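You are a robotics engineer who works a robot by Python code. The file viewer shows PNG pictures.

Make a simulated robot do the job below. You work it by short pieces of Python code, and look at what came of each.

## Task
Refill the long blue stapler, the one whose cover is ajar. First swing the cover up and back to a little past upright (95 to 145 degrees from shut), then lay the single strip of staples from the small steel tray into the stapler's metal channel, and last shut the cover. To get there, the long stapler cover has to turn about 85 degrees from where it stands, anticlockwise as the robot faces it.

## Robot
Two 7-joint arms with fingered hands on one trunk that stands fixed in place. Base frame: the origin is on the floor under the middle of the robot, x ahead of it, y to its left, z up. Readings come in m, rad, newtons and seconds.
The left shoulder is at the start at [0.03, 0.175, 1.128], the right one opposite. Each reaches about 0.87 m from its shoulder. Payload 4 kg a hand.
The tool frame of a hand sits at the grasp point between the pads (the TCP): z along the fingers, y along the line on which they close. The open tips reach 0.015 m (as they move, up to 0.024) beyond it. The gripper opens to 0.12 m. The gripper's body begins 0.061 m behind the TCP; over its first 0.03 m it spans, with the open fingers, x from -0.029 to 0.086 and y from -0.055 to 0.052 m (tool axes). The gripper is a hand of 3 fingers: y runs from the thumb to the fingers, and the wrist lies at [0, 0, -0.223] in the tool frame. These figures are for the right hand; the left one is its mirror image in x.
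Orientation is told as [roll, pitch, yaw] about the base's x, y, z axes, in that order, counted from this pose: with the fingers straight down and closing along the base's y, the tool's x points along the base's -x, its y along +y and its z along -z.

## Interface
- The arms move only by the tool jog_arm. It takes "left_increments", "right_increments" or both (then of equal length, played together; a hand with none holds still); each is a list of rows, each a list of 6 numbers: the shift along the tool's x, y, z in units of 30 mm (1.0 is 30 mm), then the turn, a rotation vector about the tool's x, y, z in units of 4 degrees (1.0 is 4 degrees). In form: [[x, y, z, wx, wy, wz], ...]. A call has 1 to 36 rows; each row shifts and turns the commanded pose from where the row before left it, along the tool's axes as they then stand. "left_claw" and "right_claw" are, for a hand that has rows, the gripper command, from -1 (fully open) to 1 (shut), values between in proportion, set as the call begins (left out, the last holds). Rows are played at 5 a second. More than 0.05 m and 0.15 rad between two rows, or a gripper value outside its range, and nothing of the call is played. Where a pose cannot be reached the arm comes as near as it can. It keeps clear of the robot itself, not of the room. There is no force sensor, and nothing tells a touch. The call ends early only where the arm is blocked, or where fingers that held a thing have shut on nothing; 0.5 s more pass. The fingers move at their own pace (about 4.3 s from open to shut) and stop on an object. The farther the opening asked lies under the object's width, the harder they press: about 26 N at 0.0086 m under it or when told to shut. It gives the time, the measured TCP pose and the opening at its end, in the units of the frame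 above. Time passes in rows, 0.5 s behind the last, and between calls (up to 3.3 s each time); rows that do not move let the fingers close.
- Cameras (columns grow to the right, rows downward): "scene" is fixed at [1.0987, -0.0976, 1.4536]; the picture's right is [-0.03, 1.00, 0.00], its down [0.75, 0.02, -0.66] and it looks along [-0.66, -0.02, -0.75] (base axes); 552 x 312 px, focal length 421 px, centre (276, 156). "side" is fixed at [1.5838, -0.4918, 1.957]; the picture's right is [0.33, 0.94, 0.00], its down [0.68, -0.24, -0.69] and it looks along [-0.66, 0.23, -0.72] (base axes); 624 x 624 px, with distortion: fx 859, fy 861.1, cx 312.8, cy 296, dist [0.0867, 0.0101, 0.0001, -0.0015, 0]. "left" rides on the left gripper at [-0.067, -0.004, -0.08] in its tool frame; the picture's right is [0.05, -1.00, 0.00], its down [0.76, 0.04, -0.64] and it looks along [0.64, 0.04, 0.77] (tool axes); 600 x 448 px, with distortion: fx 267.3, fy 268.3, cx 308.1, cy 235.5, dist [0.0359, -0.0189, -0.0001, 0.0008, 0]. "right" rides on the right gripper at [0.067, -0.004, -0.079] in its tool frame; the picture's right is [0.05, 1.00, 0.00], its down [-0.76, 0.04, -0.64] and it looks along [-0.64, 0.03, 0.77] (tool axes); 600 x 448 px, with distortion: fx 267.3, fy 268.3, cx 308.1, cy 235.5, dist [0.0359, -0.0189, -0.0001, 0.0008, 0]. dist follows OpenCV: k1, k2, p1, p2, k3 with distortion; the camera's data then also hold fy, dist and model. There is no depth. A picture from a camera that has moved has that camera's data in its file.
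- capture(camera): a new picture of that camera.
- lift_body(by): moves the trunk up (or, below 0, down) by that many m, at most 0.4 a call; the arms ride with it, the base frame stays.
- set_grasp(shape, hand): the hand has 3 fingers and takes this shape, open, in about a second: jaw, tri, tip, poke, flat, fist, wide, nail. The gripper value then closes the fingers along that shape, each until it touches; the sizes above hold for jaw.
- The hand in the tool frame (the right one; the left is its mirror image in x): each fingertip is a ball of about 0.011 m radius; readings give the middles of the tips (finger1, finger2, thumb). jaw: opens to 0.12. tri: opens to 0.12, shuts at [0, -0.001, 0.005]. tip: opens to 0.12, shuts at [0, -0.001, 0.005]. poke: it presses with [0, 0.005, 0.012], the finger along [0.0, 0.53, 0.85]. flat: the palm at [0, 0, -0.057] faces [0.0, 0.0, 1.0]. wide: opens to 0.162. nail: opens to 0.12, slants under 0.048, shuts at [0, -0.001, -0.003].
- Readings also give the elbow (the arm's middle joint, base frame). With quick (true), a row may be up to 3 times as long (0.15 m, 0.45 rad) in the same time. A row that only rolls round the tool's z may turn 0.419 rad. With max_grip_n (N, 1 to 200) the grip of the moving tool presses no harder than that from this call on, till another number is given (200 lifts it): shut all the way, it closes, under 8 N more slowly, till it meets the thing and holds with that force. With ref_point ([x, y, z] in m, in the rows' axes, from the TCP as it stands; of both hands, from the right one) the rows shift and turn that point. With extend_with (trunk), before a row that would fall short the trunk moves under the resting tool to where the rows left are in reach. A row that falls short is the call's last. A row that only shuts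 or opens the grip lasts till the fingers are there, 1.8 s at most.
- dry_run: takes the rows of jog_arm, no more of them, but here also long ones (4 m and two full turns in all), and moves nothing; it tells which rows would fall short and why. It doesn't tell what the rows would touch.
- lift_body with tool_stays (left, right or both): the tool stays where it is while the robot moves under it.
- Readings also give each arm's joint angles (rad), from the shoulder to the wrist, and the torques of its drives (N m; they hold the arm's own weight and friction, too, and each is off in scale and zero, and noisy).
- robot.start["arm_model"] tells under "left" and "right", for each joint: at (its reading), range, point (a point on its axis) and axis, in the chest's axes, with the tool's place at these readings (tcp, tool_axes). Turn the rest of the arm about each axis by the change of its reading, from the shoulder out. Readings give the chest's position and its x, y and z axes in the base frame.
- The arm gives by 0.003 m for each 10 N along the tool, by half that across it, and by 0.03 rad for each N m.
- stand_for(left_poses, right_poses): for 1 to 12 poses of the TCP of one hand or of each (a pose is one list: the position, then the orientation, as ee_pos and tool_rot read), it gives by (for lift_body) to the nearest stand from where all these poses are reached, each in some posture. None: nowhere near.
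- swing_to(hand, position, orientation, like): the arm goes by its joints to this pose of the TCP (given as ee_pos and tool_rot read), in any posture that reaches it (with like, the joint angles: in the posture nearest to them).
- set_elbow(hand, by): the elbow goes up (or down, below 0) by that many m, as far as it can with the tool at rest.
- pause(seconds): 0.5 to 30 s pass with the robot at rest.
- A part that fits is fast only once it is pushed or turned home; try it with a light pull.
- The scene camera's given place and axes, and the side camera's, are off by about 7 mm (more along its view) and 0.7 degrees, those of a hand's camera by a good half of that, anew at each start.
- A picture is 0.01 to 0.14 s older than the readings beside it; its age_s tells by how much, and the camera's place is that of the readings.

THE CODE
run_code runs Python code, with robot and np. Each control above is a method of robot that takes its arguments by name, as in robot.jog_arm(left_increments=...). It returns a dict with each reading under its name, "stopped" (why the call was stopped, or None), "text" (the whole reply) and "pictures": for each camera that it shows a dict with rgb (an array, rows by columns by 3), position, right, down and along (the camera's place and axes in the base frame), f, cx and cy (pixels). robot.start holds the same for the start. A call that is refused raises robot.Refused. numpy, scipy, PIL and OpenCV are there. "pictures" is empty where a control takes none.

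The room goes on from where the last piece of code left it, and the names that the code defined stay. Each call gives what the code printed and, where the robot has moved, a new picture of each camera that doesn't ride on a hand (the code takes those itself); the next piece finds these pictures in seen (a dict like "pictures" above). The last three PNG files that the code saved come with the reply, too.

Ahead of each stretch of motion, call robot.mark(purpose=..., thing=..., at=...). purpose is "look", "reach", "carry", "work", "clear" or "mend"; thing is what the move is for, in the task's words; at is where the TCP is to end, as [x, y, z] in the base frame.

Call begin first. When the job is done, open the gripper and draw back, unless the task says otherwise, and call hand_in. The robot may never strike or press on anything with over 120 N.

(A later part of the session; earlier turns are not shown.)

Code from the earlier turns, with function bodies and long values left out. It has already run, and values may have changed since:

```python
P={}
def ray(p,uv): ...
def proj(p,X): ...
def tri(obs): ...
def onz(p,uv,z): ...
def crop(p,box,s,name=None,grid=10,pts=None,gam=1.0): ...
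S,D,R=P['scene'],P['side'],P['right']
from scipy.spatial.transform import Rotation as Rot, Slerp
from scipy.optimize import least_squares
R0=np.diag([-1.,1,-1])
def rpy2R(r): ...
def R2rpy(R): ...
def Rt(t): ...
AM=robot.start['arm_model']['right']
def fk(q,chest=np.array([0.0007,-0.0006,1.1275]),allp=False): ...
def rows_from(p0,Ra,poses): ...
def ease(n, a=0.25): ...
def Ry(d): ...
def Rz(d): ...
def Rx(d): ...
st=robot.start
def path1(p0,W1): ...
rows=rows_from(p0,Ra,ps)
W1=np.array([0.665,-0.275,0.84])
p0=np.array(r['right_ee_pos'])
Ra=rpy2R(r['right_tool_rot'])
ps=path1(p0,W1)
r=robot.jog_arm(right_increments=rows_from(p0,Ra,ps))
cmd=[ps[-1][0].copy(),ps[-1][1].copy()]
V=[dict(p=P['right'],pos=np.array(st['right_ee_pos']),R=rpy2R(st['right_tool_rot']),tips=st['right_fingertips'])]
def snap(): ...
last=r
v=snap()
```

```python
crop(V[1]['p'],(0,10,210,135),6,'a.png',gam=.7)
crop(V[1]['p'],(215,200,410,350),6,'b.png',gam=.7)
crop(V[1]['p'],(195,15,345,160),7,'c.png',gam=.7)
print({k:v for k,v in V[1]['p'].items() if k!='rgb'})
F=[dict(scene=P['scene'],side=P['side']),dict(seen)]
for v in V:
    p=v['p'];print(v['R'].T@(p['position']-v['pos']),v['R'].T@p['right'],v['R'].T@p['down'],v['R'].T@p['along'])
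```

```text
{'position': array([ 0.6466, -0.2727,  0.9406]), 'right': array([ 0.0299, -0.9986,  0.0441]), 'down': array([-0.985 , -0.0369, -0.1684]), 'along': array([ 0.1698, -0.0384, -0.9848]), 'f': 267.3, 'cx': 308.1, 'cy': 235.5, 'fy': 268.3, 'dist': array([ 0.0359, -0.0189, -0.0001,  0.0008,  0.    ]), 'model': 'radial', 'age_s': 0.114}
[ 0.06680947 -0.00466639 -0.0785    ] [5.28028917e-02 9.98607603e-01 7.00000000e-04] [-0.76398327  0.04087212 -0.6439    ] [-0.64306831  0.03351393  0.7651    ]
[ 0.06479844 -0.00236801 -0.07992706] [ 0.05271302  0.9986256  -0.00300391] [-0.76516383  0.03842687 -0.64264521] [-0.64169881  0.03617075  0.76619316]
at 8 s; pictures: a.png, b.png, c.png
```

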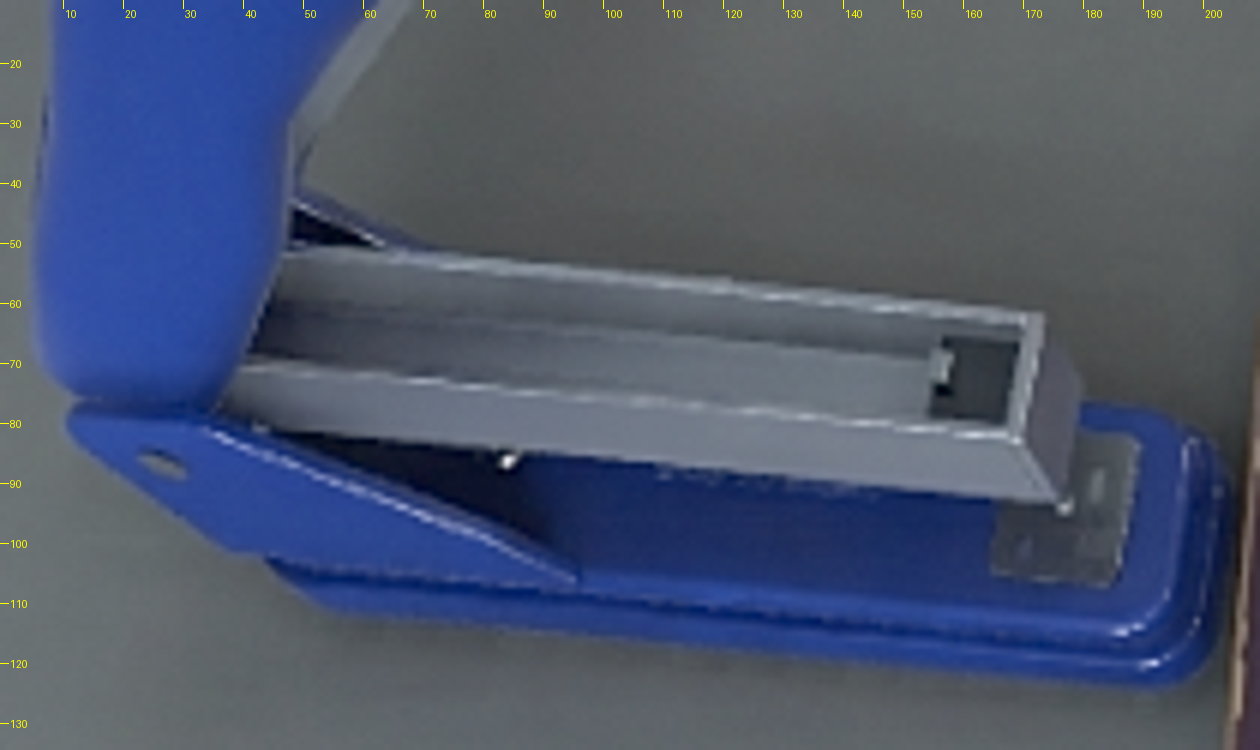

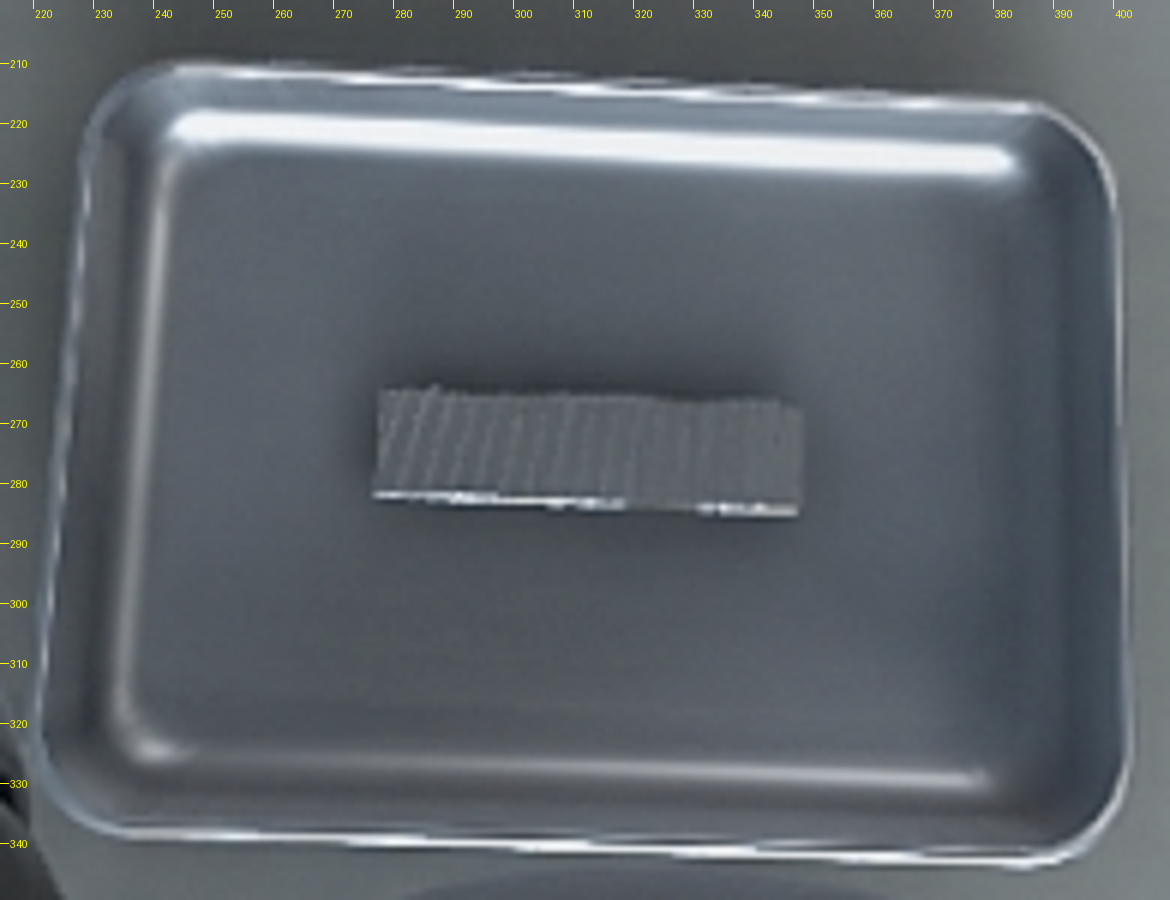

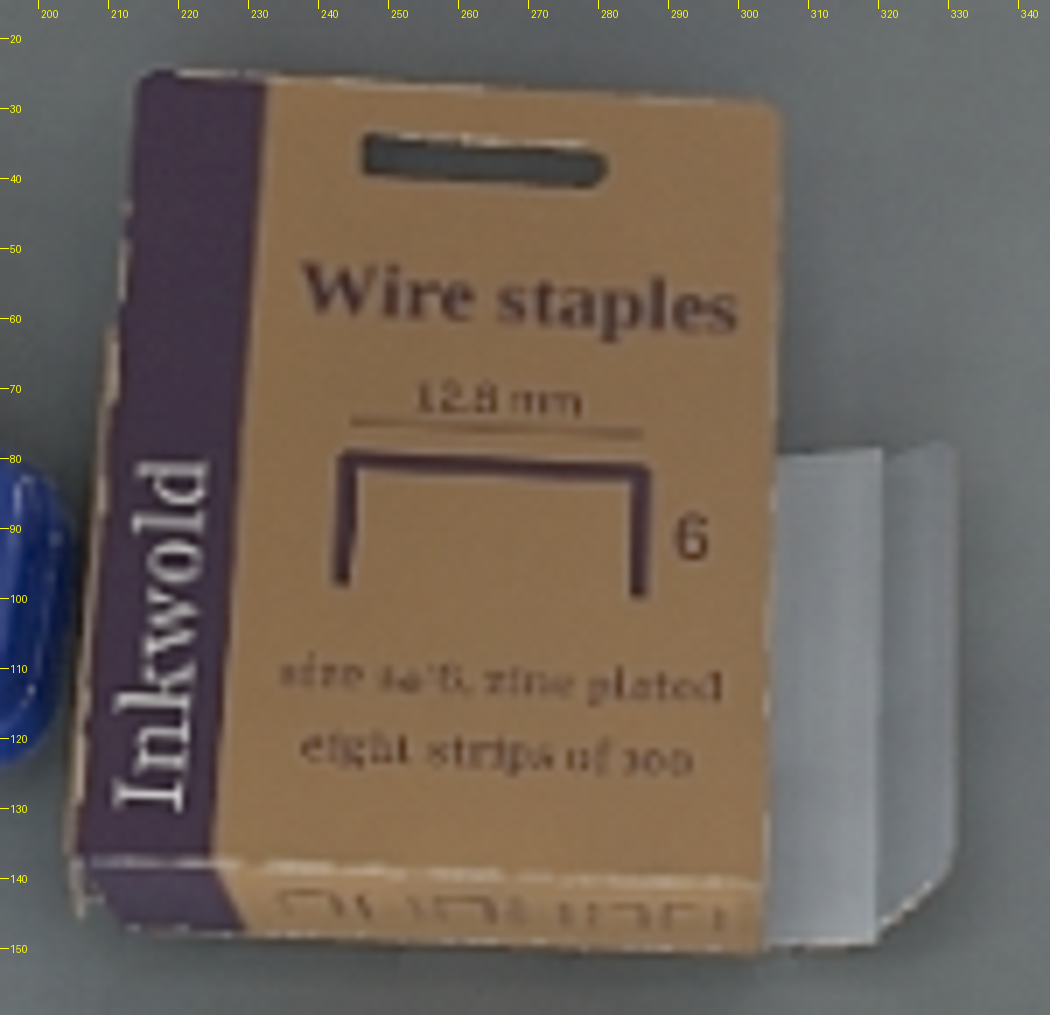

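```python
crop(V[0]['p'],(320,225,445,305),10,'a.png',gam=.7)
crop(F[1]['scene'],(120,165,240,312),8,'b.png',gam=.7)
crop(F[1]['side'],(200,320,345,470),8,'c.png',gam=.7)
for i,v in enumerate(V):
    print(i,proj(v['p'],v['pos']+np.array(v['tips'])@v['R'].T))
T=V[1]['pos']+np.array(V[1]['tips'])@V[1]['R'].T
print(T,proj(S,T),proj(D,T))
q=last['right_joint angles'];pf,Rf=fk(q,np.array(last['chest position']));print(pf,np.degrees(Rot.from_matrix(Rf@cmd[1].T).as_rotvec()))
```

```text
0 [[504.16542107 206.4458344 ]
 [467.25979687 262.67308124]
 [121.79179276 225.79936575]]
1 [[497.37430522 199.42358137]
 [461.63304015 256.93455815]
 [114.24261291 219.89925649]]
[[ 0.67849186 -0.34520768  0.84808455]
 [ 0.65957073 -0.34521749  0.82466467]
 [ 0.66752583 -0.20330647  0.83779748]] [[140.88932589 200.48360566]
 [146.45921081 199.39383811]
 [223.01664508 200.50111438]] [[216.47810045 369.21262668]
 [214.71903656 369.77515031]
 [295.84802916 346.93136884]]
[ 0.66495817 -0.27580349  0.83996065] [-0.15628029  0.13639041 -0.09807023]
at 8 s; pictures: a.png, b.png, c.png
```

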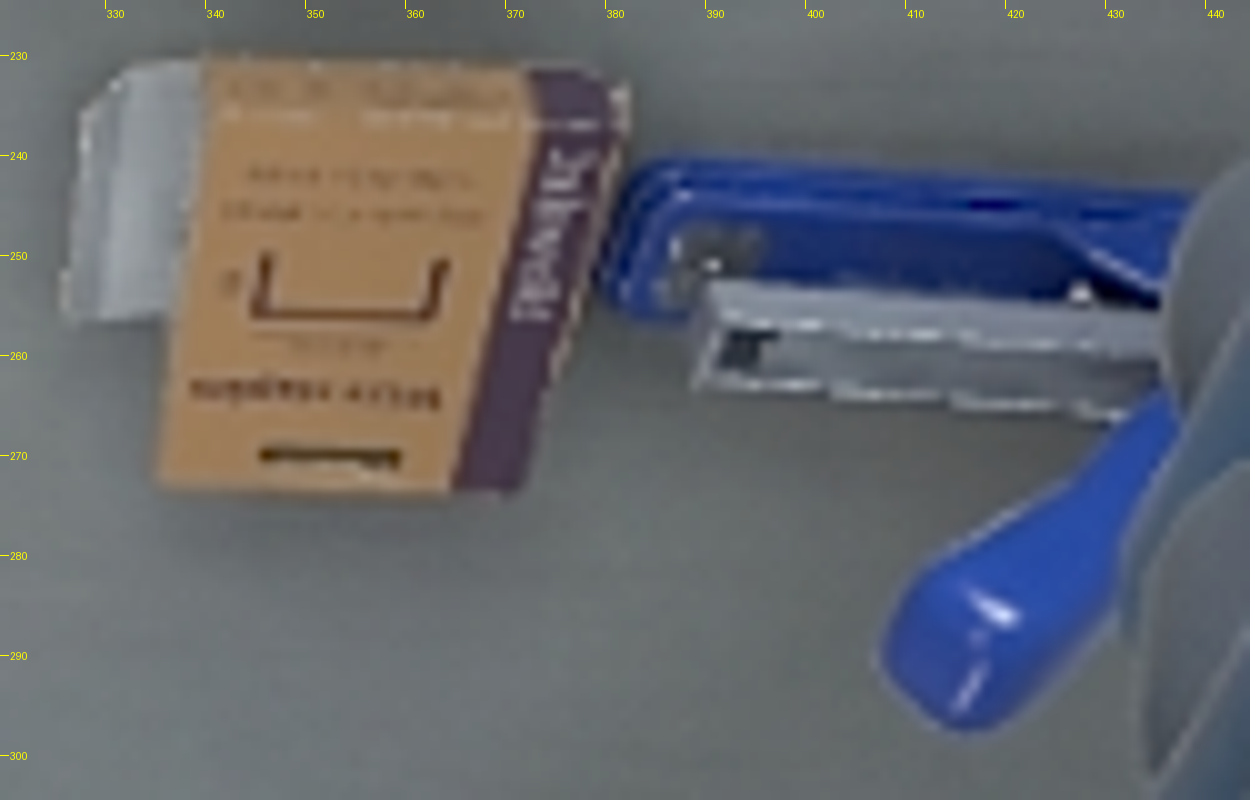

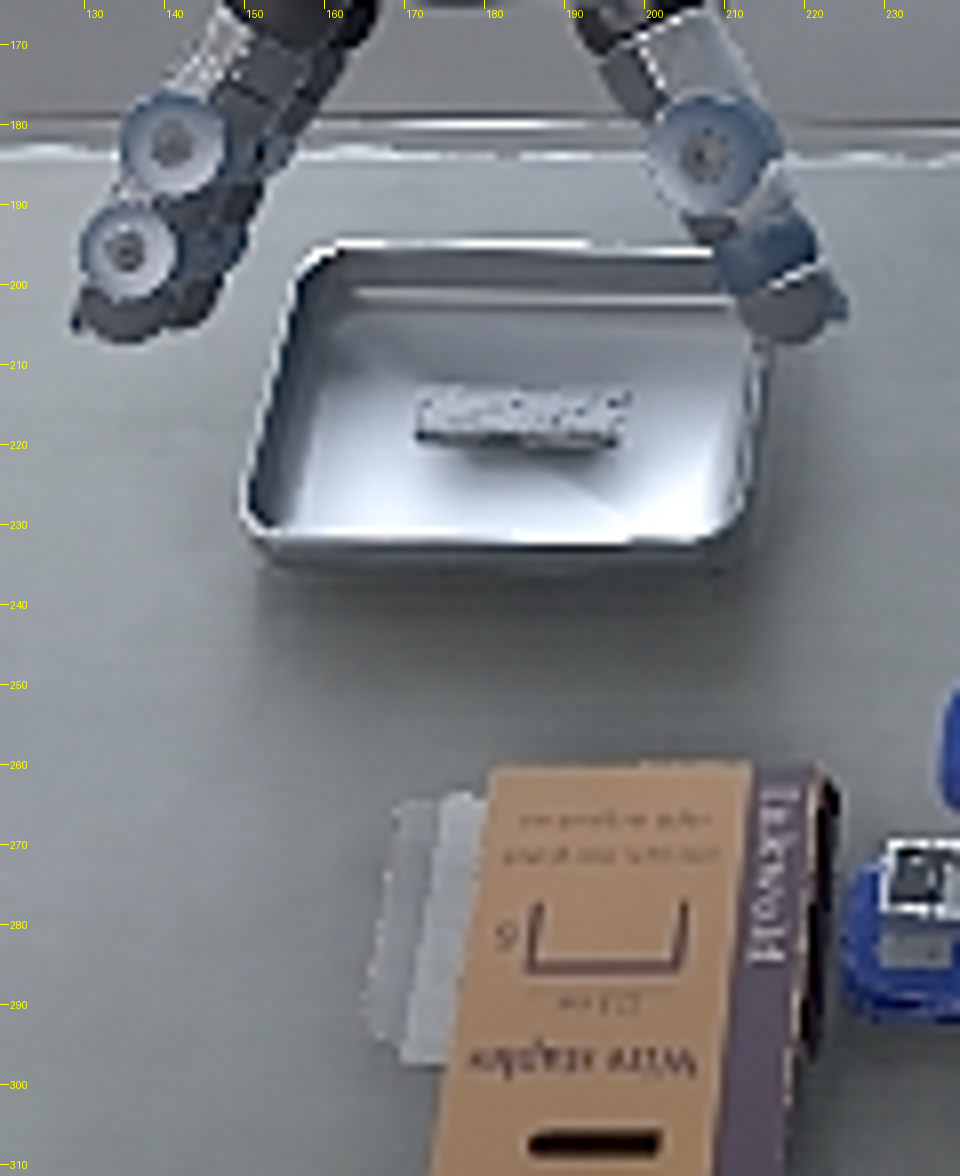

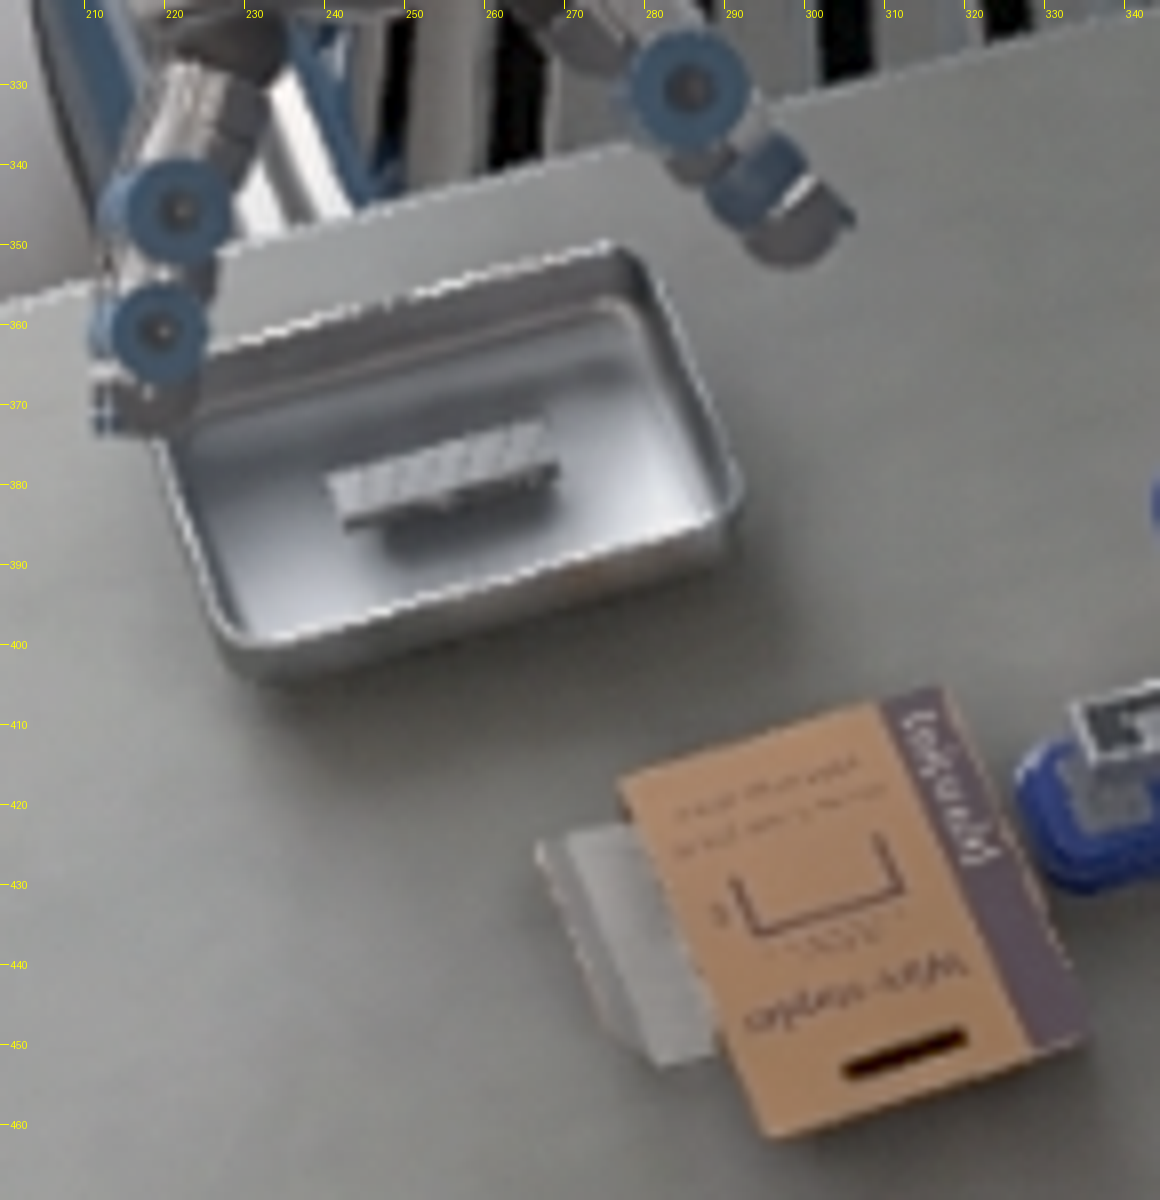

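```python
def camR(p):
    M=np.array([p['right'],p['down'],p['along']],float).T
    u,_,vt=np.linalg.svd(M);return u@vt
HE_t=np.array([0.0668,-0.004,-0.079]);HE_R=V[0]['R'].T@camR(V[0]['p'])
V[0]['est']=(np.array([0.5222,-0.3333,1.037]),rpy2R([0,0,0.001]))
V[1]['est']=(np.array([0.6652,-0.2753,0.8398]),V[1]['R'])
OBS={ # world points
'symA':{'S':(186,285.4),'D':(294.1,436.3),0:(345,256),1:(286.3,82)},
'symB':{'S':(204.2,285.3),'D':(312,430.7),0:(362.4,256.2),1:(244.2,80)},
'slot':{'S':(193.8,307.3),'D':(312.6,451.1),0:(352.4,270),1:(263.7,37.3)},
'chN':{'S':(230.9,269.9),'D':(334.1,408),0:(391,256.2),1:(168.5,82)},
'chF':{'S':(230,278.1),'D':(336.3,414.1),0:(389.3,262.6),1:(171.8,62.7)},
's-n':{'S':(172.3,212.6),'D':(240.2,378.6),0:(325,179.5),1:(347.3,285)},
's+n':{'S':(198.4,213.2),'D':(267.3,371.5),0:(358.4,181),1:(276.6,282.2)},
's+f':{'S':(197.3,218.8),'D':(269.2,376.8),0:(357,188.3),1:(277.3,264)},
's-f':{'S':(171.3,218.2),'D':(242.4,384.2),0:(324.6,186.8),1:(348,266.7)},
'flapF':{'S':(169.6,297.2),0:(329,256.3),1:(320.3,78.6),'D':(282,452.7)},
'pinF':{'S':(287,287.7),'D':(392.6,407.3)},
}
TOBS={ # tool points: 'H' hand camera, (cam,view)
'thK':{'H':(139,247.5),('S',1):(207.7,183.8),('D',1):(285.6,330.6)},
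'f1M':{'H':(532,233.5),('S',1):(141,182.5),('D',1):(222.1,345.7)},
'f1D':{'H':(515,194),('S',1):(135.5,195.9),('D',1):(219.4,360.9)},
'thB':{('S',1):(217.6,201.2),('D',1):(297.8,346.6),'prior':([-0.0001,-0.072,0.0025],0.0005)},
'f1B':{('S',1):(135,201.2),'prior':([0.015,0.0705,0.0047],0.0005)},
}
def mk(p,t,Rm):
    q=dict(p);q['position']=t;q['right'],q['down'],q['along']=Rm.T;return q
def BA(verbose=True):
    global CAM,XW,XT,HEc,POSE
    nv=len(V);wk=list(OBS);tk=list(TOBS)
    def unpack(x):
        i=0;C={}
        he=x[:6];i=6
        Ht=HE_t+he[:3]*1e-3;HR=Rot.from_rotvec(np.radians(he[3:])).as_matrix()@HE_R
        C['H']=mk(V[0]['p'],Ht,HR)
        for k,p in (('S',P['scene']),('D',P['side'])):
            d=x[i:i+6];i+=6
            C[k]=mk(p,p['position']+d[:3]*1e-3,Rot.from_rotvec(np.radians(d[3:])).as_matrix()@camR(p))
        PO=[]
        for j,v in enumerate(V):
            d=x[i:i+6];i+=6
            t=v['est'][0]+d[:3]*1e-3;Rm=Rot.from_rotvec(np.radians(d[3:])).as_matrix()@v['est'][1]
            PO.append((t,Rm));C[j]=mk(v['p'],t+Rm@Ht,Rm@HR)
        W={k:x[i+3*n:i+3*n+3]*1e-3 for n,k in enumerate(wk)};i+=3*len(wk)
        T={k:x[i+3*n:i+3*n+3]*1e-3 for n,k in enumerate(tk)}
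        return C,PO,W,T
    sig=np.r_[[3]*3,[.4]*3,([7]*3+[.6]*3)*2,([.5]*3+[.15]*3)*nv]
    def res(x,show=False):
        C,PO,W,T=unpack(x);r=[x[:len(sig)]/sig]
        for k in wk:
            e={c:(proj(C[c],W[k])[0]-uv) for c,uv in OBS[k].items()}
            r+=[e[c]/(.35 if c in('S','D',0) else .6) for c in e]
            if show: print(k,W[k].round(4),{c:e[c].round(1).tolist() for c in e})
        for k in tk:
            e={}
            for c,uv in TOBS[k].items():
                if c=='prior': r.append((T[k]-uv[0])/uv[1]);continue
                if c=='H': e[c]=proj(C['H'],T[k])[0]-uv;r.append(e[c]/1.0)
                else:
                    t,Rm=PO[c[1]];e[c]=proj(C[c[0]],t+Rm@T[k])[0]-uv;r.append(e[c]/.35)
            if show: print(k,T[k].round(4),{c:e[c].round(1).tolist() for c in e})
        return np.concatenate(r)
    x0=np.zeros(len(sig));C,PO,_,_=unpack(np.r_[x0,np.zeros(3*len(wk)+3*len(tk))])
    x0=np.r_[x0,np.concatenate([tri([(C[c],uv) for c,uv in OBS[k].items()])[0]*1e3 for k in wk]),np.zeros(3*len(tk))]
    s=least_squares(res,x0,loss='soft_l1',f_scale=2)
    CAM,POSE,XW,XT=unpack(s.x);HEc=s.x[:6]
    if verbose:
        res(s.x,True);print('he',s.x[:6].round(2));print('S,D',s.x[6:18].round(2));print(s.x[18:len(sig)].reshape(-1,6).round(2))
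        cov=np.linalg.inv(s.jac.T@s.jac);sd=np.sqrt(np.diag(cov));print('sd he',sd[:6].round(2),'pts',sd[len(sig):len(sig)+18].round(2))
BA()
```

```text
symA [ 0.7937 -0.253   0.7668] {'S': [-0.3, 0.0], 'D': [0.1, -0.0], 0: [-0.0, -0.2], 1: [-0.3, -0.1]}
symB [ 0.7929 -0.2212  0.7667] {'S': [0.1, -0.0], 'D': [0.1, -0.0], 0: [-0.3, 0.1], 1: [-0.2, 0.1]}
slot [ 0.831  -0.2334  0.7667] {'S': [0.1, -0.0], 'D': [0.0, -0.0], 0: [-0.2, 0.1], 1: [-0.2, 0.1]}
chN [ 0.7729 -0.1758  0.7844] {'S': [0.1, 0.2], 'D': [-0.3, -0.1], 0: [0.4, 0.1], 1: [0.2, 0.0]}
chF [ 0.7872 -0.1763  0.7851] {'S': [-0.1, -0.2], 'D': [0.1, 0.2], 0: [-0.2, -0.3], 1: [-0.2, -0.2]}
s-n [ 0.6432 -0.3043  0.7611] {'S': [0.1, 0.1], 'D': [-0.0, 0.1], 0: [0.4, -0.0], 1: [0.6, 0.1]}
s+n [ 0.643  -0.2542  0.7604] {'S': [-0.4, -0.0], 'D': [0.1, 0.1], 0: [0.0, -0.0], 1: [-0.3, 0.0]}
s+f [ 0.6556 -0.2541  0.7603] {'S': [-0.2, -0.1], 'D': [0.3, 0.1], 0: [-0.0, -0.0], 1: [0.0, 0.1]}
s-f [ 0.6559 -0.3042  0.7607] {'S': [0.0, 0.1], 'D': [-0.2, -0.0], 0: [0.0, 0.1], 1: [-0.1, 0.1]}
flapF [ 0.8095 -0.2799  0.7539] {'S': [0.1, -0.0], 0: [0.2, 0.1], 1: [0.0, -0.0], 'D': [-0.3, 0.1]}
pinF [ 0.8005 -0.08    0.7796] {'S': [0.1, 0.1], 'D': [-0.1, -0.1]}
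thK [ 0.0126 -0.0552 -0.0281] {'H': [0.1, -0.0], ('S', 1): [0.0, -0.0], ('D', 1): [0.1, -0.1]}
f1M [ 0.0263  0.0573 -0.0295] {'H': [-0.1, -0.2], ('S', 1): [0.1, -0.1], ('D', 1): [-0.1, 0.0]}
f1D [ 0.0253  0.067  -0.0062] {'H': [0.1, 0.1], ('S', 1): [-0.1, -0.1], ('D', 1): [0.2, 0.1]}
thB [-0.0001 -0.0715  0.0031] {('S', 1): [0.3, -0.1], ('D', 1): [0.1, -0.4]}
f1B [0.0151 0.0708 0.0044] {('S', 1): [0.2, 0.2]}
he [ 3.66 -2.96 -9.17  0.32  0.29 -0.26]
S,D [-2.07  7.95 -0.16 -0.25 -0.11 -0.38  0.06 -1.91  1.2   0.04 -0.08  0.22]
[[-0.08  0.31 -0.06  0.11  0.06  0.01]
 [ 0.09 -0.34  0.05  0.01  0.01  0.06]]
sd he [1.25 0.83 0.74 0.2  0.19 0.24] pts [0.87 0.83 1.1  0.9  0.85 1.11 0.96 0.93 1.11 0.96 0.87 1.12 0.98 0.89
 1.12 0.65 0.67 1.14]
at 8 s; pictures: none, as the robot has not moved
```

```python
def onx(p,uv,x):
    o,d=ray(p,uv);return o+d*(x-o[0])/d[0]
def edge_line(obs):
    # obs: list of (cam,[uv1,uv2]) -> planes; return points at y values
    A=[];b=[]
    for c,(u1,u2) in obs:
        o,d1=ray(CAM[c],u1);_,d2=ray(CAM[c],u2);n=np.cross(d1,d2);n/=np.linalg.norm(n);A.append(n);b.append(n@o)
    A=np.array(A);b=np.array(b)
    return [np.round([ (s:=np.linalg.lstsq(A[:,[0,2]],b-A[:,1]*y,rcond=None)[0])[0],y,s[1]],4) for y in(-0.175,-0.10)]
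print('near top',edge_line([(1,[(168,82),(40,70.3)]),('S',[(231,269.9),(252,271.1)]),('D',[(334,408),(369,398.7)]),(0,[(391,256.2),(433,259.6)])]))
print('far top',edge_line([(1,[(171,62.6),(50,51)]),('S',[(230,278.1),(273,280.2)]),('D',[(336.3,414.2),(380,403.3)]),(0,[(389.3,262.6),(431,266)])]))
print('chan bottom near front',onx(CAM[1],(177,93.5),0.7723))
for x in (0.768,0.770,0.772):print('pin near',onx(CAM[1],(26.7,86.8),x))
for x in (0.796,0.798,0.80):print('pin far',onx(CAM['S'],(287,287.7),x),onx(CAM['D'],(392.6,407.3),x))
print('cover lower far edge');
for uv in [(238.5,265.5),(245,268),(256,272),(268,277.5),(282,283)]:print(onx(CAM['S'],uv,0.793).round(4))
for uv in [(349,393),(358,394.7),(368,397),(378,401),(389,404.5)]:print(onx(CAM['D'],uv,0.793).round(4))
print('cover lower near edge')
for uv in [(408,289),(411,282),(420,276.5),(427,271.5),(435,264)]:print(onx(CAM[0],uv,0.769).round(4))
print('cover top near')
for uv in [(241,248),(246,246.7),(260,254),(275,261.5),(290,269)]:print(onx(CAM['S'],uv,0.772).round(4))
print('nose c',tri([(CAM['S'],(244.5,257)),(CAM['D'],(352,384)),(CAM[0],(415.5,289))]))
print('base bottom',onx(CAM[1],(120,118),0.7655),onx(CAM['D'],(360,424.8),0.796))
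```

```text
near top [array([ 0.7728, -0.175 ,  0.7843]), array([ 0.7754, -0.1   ,  0.7848])]
far top [array([ 0.7874, -0.175 ,  0.7853]), array([ 0.7902, -0.1   ,  0.7856])]
chan bottom near front [ 0.7723     -0.17696512  0.77422186]
pin near [ 0.768      -0.0767861   0.77709404]
pin near [ 0.77       -0.0737049   0.77430503]
pin near [ 0.772      -0.0706237   0.77151601]
pin far [ 0.796      -0.07994068  0.76979358] [ 0.796      -0.07746869  0.77261614]
pin far [ 0.798      -0.08000528  0.77434165] [ 0.798      -0.07852534  0.77562579]
pin far [ 0.8        -0.08006988  0.77888972] [ 0.8        -0.07958199  0.77863544]
cover lower far edge
[ 0.793  -0.1572  0.8425]
[ 0.793  -0.1475  0.8343]
[ 0.793  -0.1306  0.8208]
[ 0.793  -0.1116  0.8014]
[ 0.793  -0.0885  0.7813]
[ 0.793  -0.1579  0.8423]
[ 0.793  -0.1418  0.831 ]
[ 0.793  -0.1235  0.817 ]
[ 0.793  -0.1045  0.798 ]
[ 0.793  -0.0833  0.7792]
cover lower near edge
[ 0.769  -0.1692  0.8594]
[ 0.769  -0.1603  0.8451]
[ 0.769  -0.1419  0.8326]
[ 0.769  -0.1265  0.8208]
[ 0.769  -0.1066  0.8024]
cover top near
[ 0.772  -0.1537  0.8602]
[ 0.772  -0.1455  0.8646]
[ 0.772  -0.1244  0.8416]
[ 0.772  -0.1005  0.8167]
[ 0.772  -0.0752  0.7905]
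nose c (array([ 0.7815737 , -0.14891467,  0.84809059]), [array([-0.4,  0.3]), array([-0.2,  0.1]), array([ 0.7, -0. ])])
base bottom [ 0.7655     -0.12305159  0.74958035] [ 0.796      -0.13588934  0.74863573]
at 8 s; pictures: none, as the robot has not moved
```

```python
for nm,a,b in [('br bl',(112.5,35.7),(190.7,204.6)),('br br',(120.6,35.5),(199.6,202.7)),('br tl',(106.5,16),(187,188)),]:
    X,e=tri([(CAM['S'],a),(CAM['D'],b)]);print(nm,POSE[0][1].T@(X-POSE[0][0]),e)
ax=np.array([0.036,1,0]);ax/=np.linalg.norm(ax)   # nose -> hinge
lat=np.array([ax[1],-ax[0],0])
H=np.array([0.7836,-0.0778,0.7745])
def cov(th,u,n,l=0):
    t=np.radians(th);return H-ax*(u*np.cos(t)-n*np.sin(t))+np.array([0,0,1])*(u*np.sin(t)+n*np.cos(t))+lat*l
thumb=np.array([0,-0.072,0.0027])
from scipy.interpolate import CubicSpline
def spline(pts,Rs,n,a=0.25):
    pts=np.array(pts,float);d=np.r_[0,np.cumsum(np.maximum(np.linalg.norm(np.diff(pts,axis=0),axis=1),1e-6))];d/=d[-1]
    cs=CubicSpline(d,pts,bc_type='natural');sl=Slerp(d,Rot.from_matrix(Rs))
    return [(cs(min(s,1)),sl(min(s,1)).as_matrix()) for s in ease(n,a)]
def go(ps,**kw):
    global last
    rows=rows_from(cmd[0],cmd[1],ps)
    r=robot.jog_arm(right_increments=rows,**kw);last=r
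    cmd[0]=np.array(ps[-1][0]);cmd[1]=np.array(ps[-1][1])
    print('stopped',r['stopped'],'t',r['time_s'],'cmd',cmd[0].round(4),'err',(np.array(r['right_ee_pos'])-cmd[0]).round(4),np.degrees(Rot.from_matrix(rpy2R(r['right_tool_rot'])@cmd[1].T).as_rotvec()).round(2),'w',r['right_grip_width'],r['right_fingertips'],r['right_joint angles'],r['right_joint torques'],r['chest position'])
    return r
Rc=Rt(50)
b0=cov(35,0.096,-0.014,-0.002);print(b0)
W2=b0-Rc@thumb
ps=spline([cmd[0],W2+[-0.03,-0.016,0.001],W2],[Rc]*3,10)
print(robot.dry_run(right_increments=rows_from(cmd[0],cmd[1],ps))['text'])
robot.mark(purpose='reach',thing='long stapler cover',at=W2.round(4).tolist())
go(ps)
v=snap();F.append({c:robot.capture(camera=c)['pictures'][c] for c in('scene','side')})
crop(v['p'],(0,0,600,448),2,'a.png',gam=.7,grid=50)
crop(F[-1]['scene'],(190,215,310,305),9,'b.png',gam=.7)
crop(F[-1]['side'],(295,350,415,440),9,'c.png',gam=.7)
```

```text
br bl [-0.04460705 -0.00646758 -0.07129025] [array([ 0. , -0.2]), array([0. , 0.2])]
br br [-0.04762651  0.00689983 -0.07373104] [array([ 0. , -0.2]), array([-0. ,  0.2])]
br tl [-0.03940194 -0.00783064 -0.09980664] [array([ 0. , -0.2]), array([-0. ,  0.2])]
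[ 0.77848324 -0.16434061  0.81809521]
every row is in reach
right fingertips at the last pose, as now bent (base frame): [[0.789, -0.307, 0.828], [0.77, -0.307, 0.805], [0.779, -0.165, 0.818]]
stopped None t 10.0 cmd [ 0.7764 -0.2363  0.8198] err [ 0.0008 -0.0004 -0.0001] [-0.18  0.21 -0.13] w 0.1201 [[0.0148, 0.0699, 0.0044], [-0.0153, 0.0699, 0.0051], [-0.0001, -0.072, 0.0023]] [-0.014, 1.131, -0.302, 1.103, 0.981, 0.04, 0.459] [-7.85, -17.67, 1.57, -6.48, 0.08, -0.34, 0.08] [0.0005, -0.001, 1.0279]
view 2 [ 0.7772 -0.2367  0.8197] [-0.18  0.21 -0.13] [ 0.00078508 -0.00035939 -0.00013074]
at 10 s; pictures: scene, side, a.png, b.png, c.png
```

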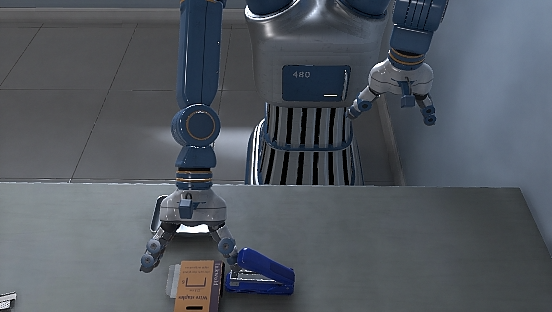

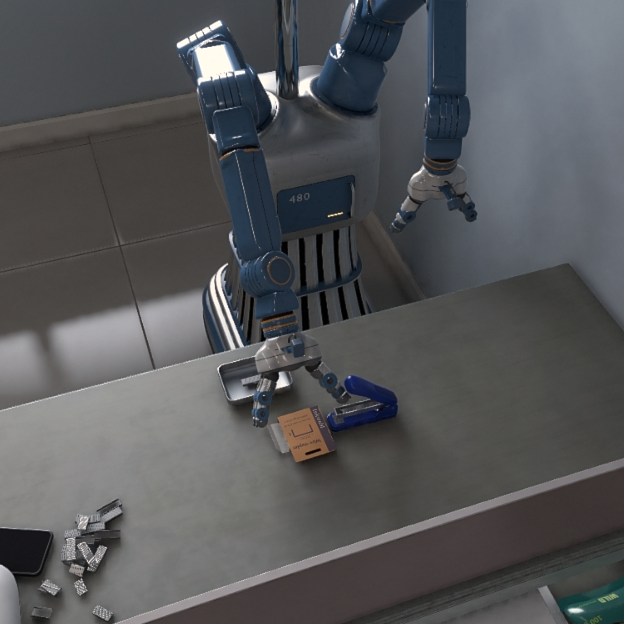

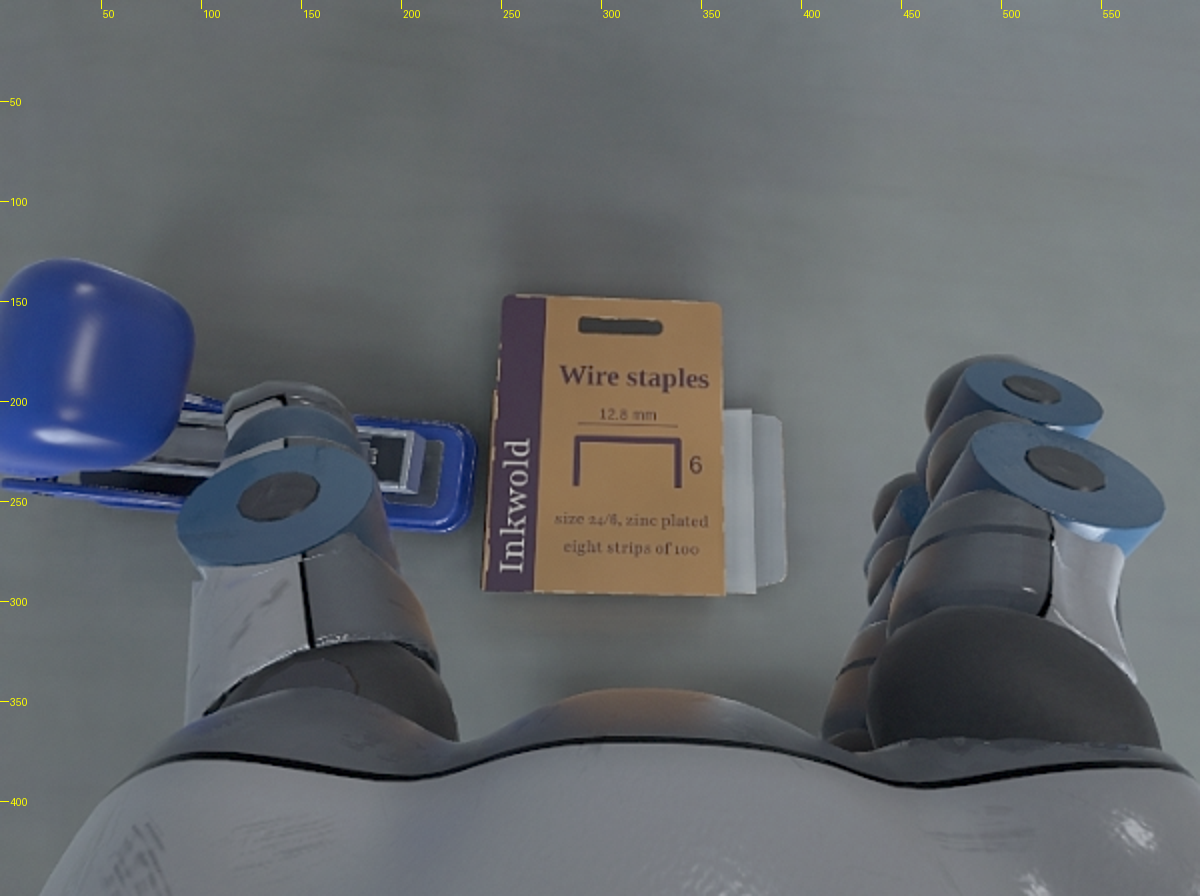

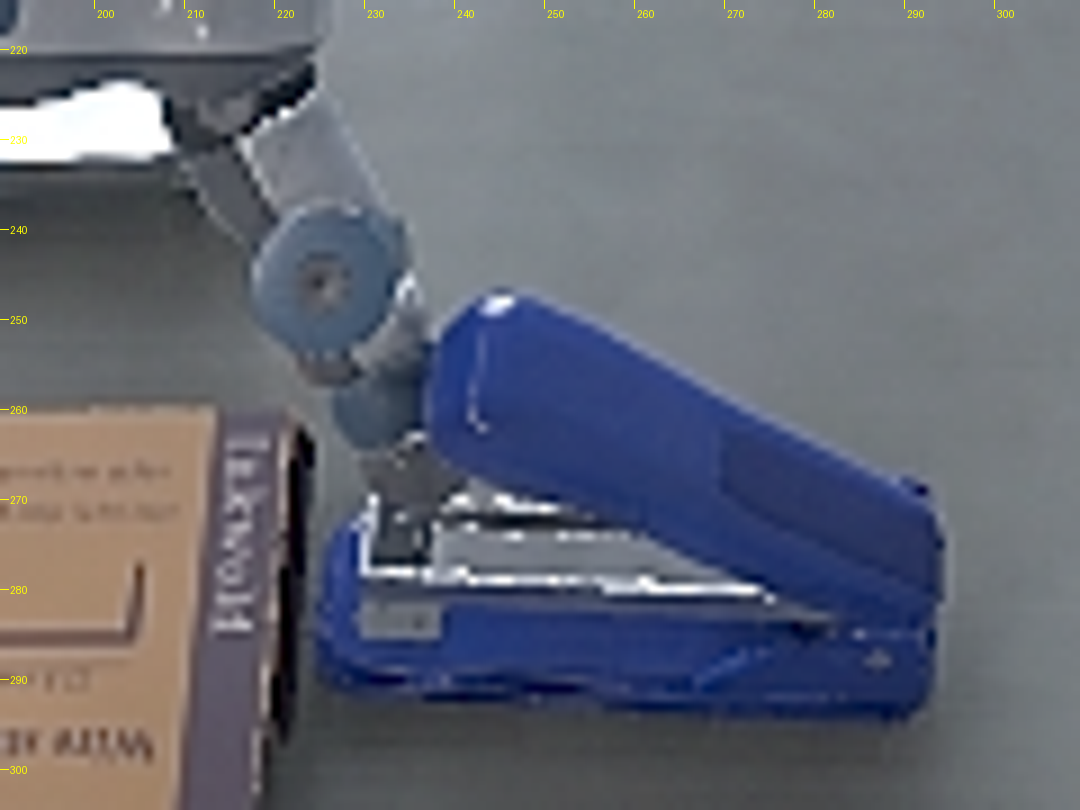

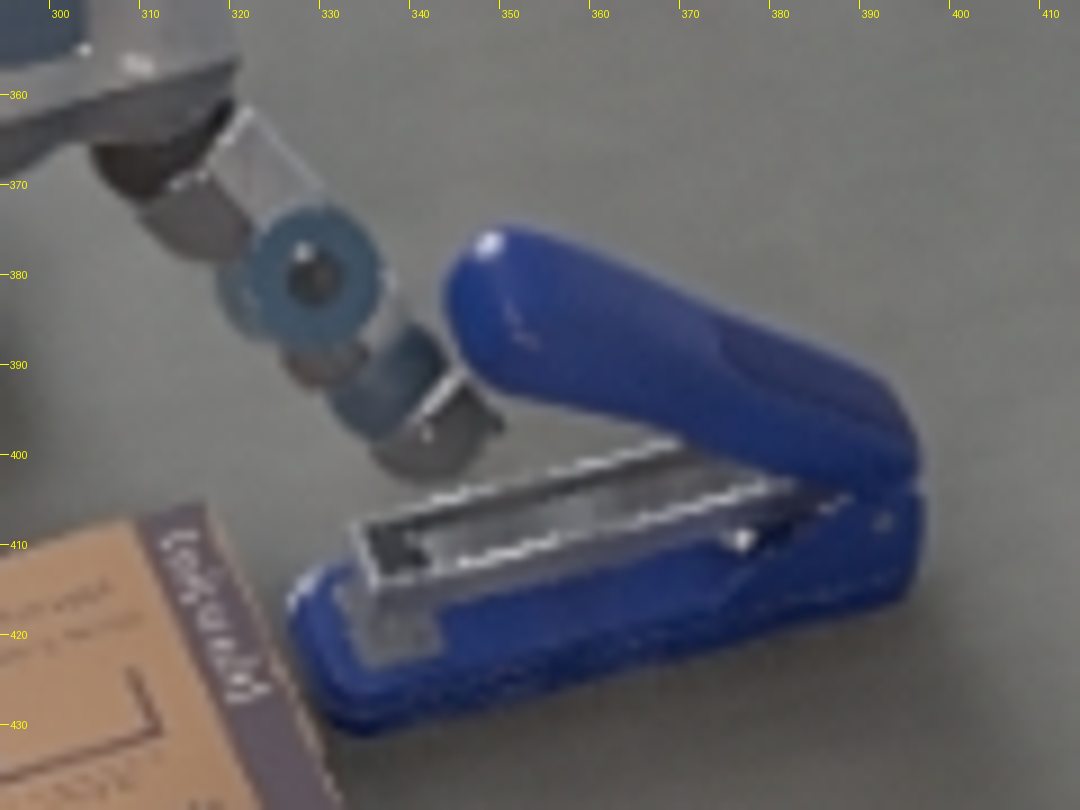

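```python
def arc(th0,th1,n,u=(0.096,0.090),nn=(-0.014,-0.004),l=(-0.002,-0.001),a=0.2,blend=0.35):
    out=[]
    for s in ease(n,a):
        k=min(1,s/blend)
        out.append((cov(th0+(th1-th0)*s,u[0]+(u[1]-u[0])*k,nn[0]+(nn[1]-nn[0])*k,l[0]+(l[1]-l[0])*k)-Rc@thumb,Rc))
    return out
ps=arc(35,70,12)
robot.mark(purpose='work',thing='long stapler cover',at=(cov(122,0.09,-0.004)-Rc@thumb).round(4).tolist())
go(ps)
v=snap();F.append({c:robot.capture(camera=c)['pictures'][c] for c in('scene','side')})
crop(v['p'],(0,0,600,448),2,'a.png',gam=.7,grid=50)
crop(F[-1]['scene'],(200,205,320,305),9,'b.png',gam=.7)
crop(F[-1]['side'],(305,335,425,440),9,'c.png',gam=.7)
```

```text
stopped None t 12.5 cmd [ 0.7793 -0.1843  0.8594] err [-0.0003 -0.0021 -0.0006] [-0.18  0.21 -0.24] w 0.1201 [[0.0148, 0.0699, 0.0044], [-0.0153, 0.0699, 0.0051], [-0.0001, -0.072, 0.0023]] [-0.25, 1.14, -0.571, 1.124, 1.033, 0.126, 0.658] [-8.66, -17.54, -0.13, -6.95, 0.11, -0.43, 0.07] [0.0005, -0.0009, 1.0279]
view 3 [ 0.779  -0.1864  0.8588] [-0.18  0.21 -0.24] [-0.00028967 -0.00211775 -0.00063978]
at 13 s; pictures: scene, side, a.png, b.png, c.png
```

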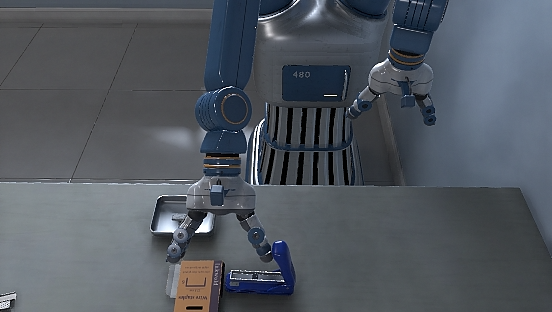

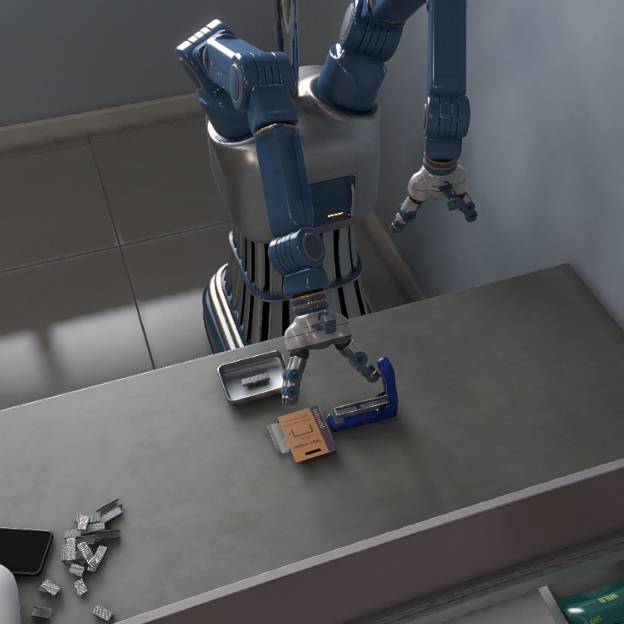

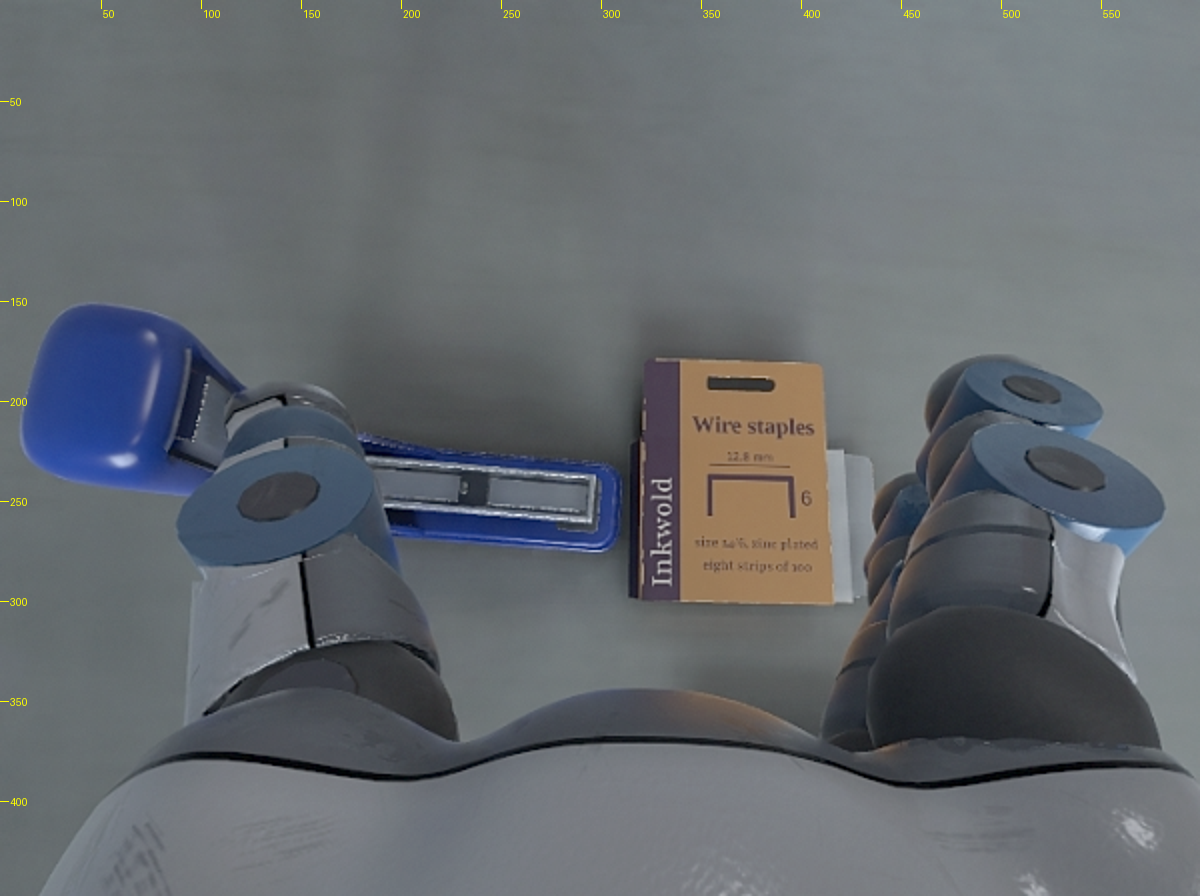

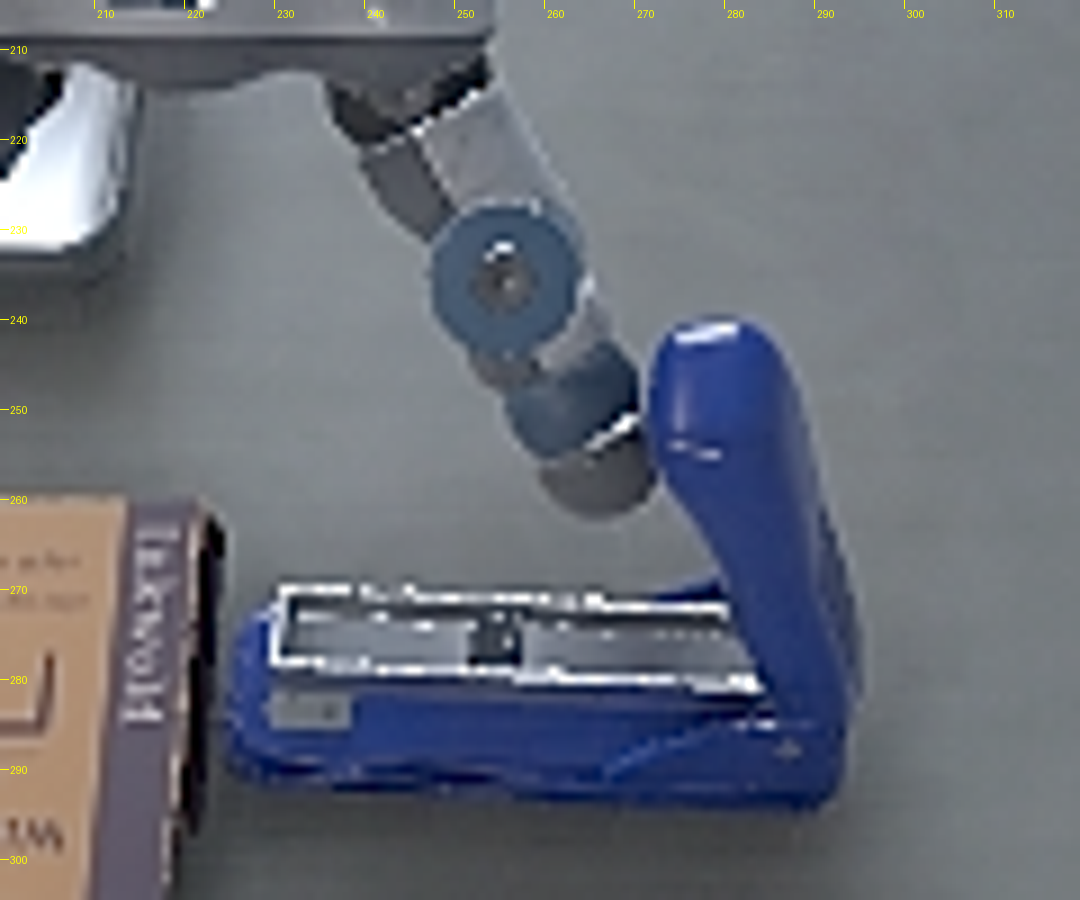

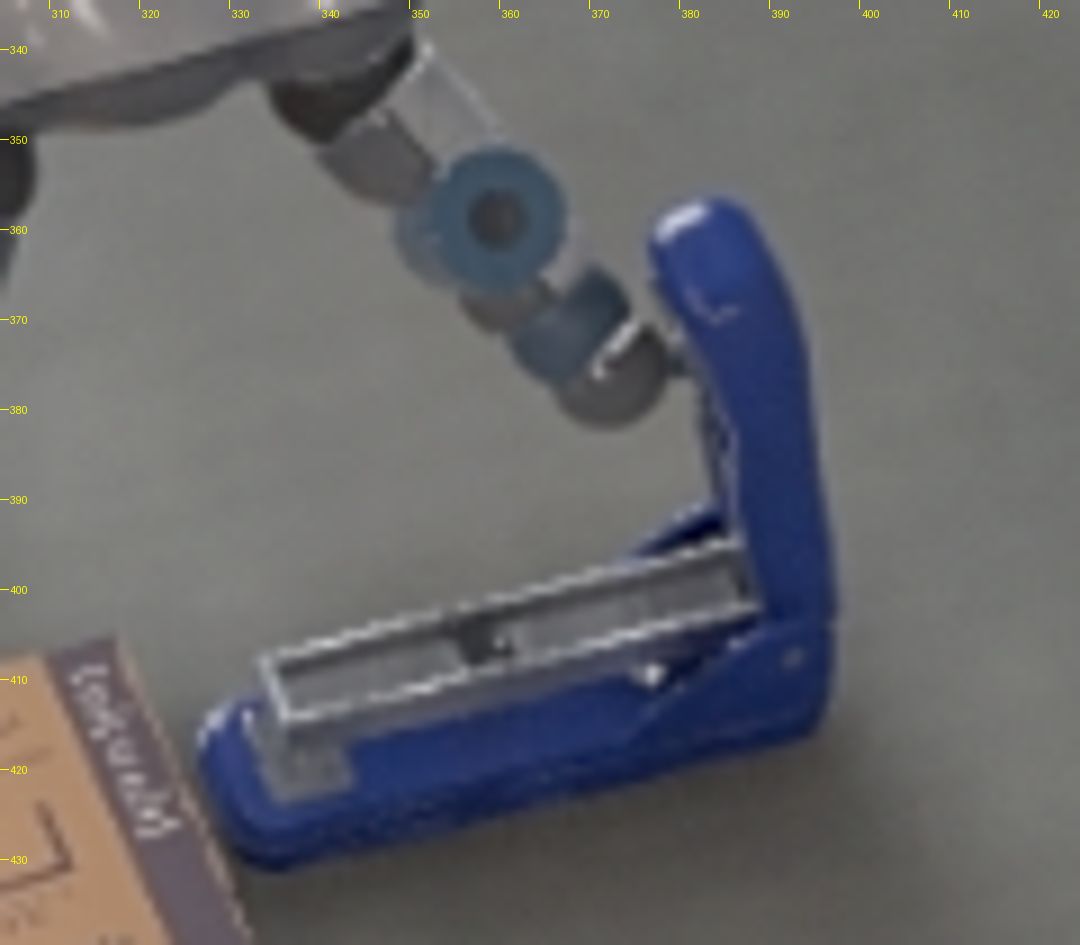

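```python
ps=arc(70,123,15,u=(0.090,0.088),nn=(-0.004,-0.004),l=(-0.001,-0.001))
robot.mark(purpose='work',thing='long stapler cover',at=ps[-1][0].round(4).tolist())
go(ps)
v=snap();F.append({c:robot.capture(camera=c)['pictures'][c] for c in('scene','side')})
crop(v['p'],(0,0,600,448),2,'a.png',gam=.7,grid=50)
crop(F[-1]['scene'],(215,205,355,305),8,'b.png',gam=.7)
crop(F[-1]['side'],(315,325,455,440),8,'c.png',gam=.7)
```

```text
stopped None t 16.1 cmd [ 0.7821 -0.1052  0.8522] err [ 0.0001 -0.0006 -0.0017] [-0.18  0.21 -0.13] w 0.1201 [[0.0148, 0.0699, 0.0044], [-0.0153, 0.0699, 0.0051], [-0.0001, -0.072, 0.0023]] [-0.447, 1.285, -0.773, 1.077, 1.056, 0.162, 0.906] [-7.53, -18.54, -1.39, -5.91, 0.01, -0.75, 0.0] [0.0005, -0.0009, 1.0279]
view 4 [ 0.7822 -0.1058  0.8505] [-0.18  0.21 -0.13] [ 6.40635267e-05 -5.80673887e-04 -1.71709267e-03]
at 16 s; pictures: scene, side, a.png, b.png, c.png
```

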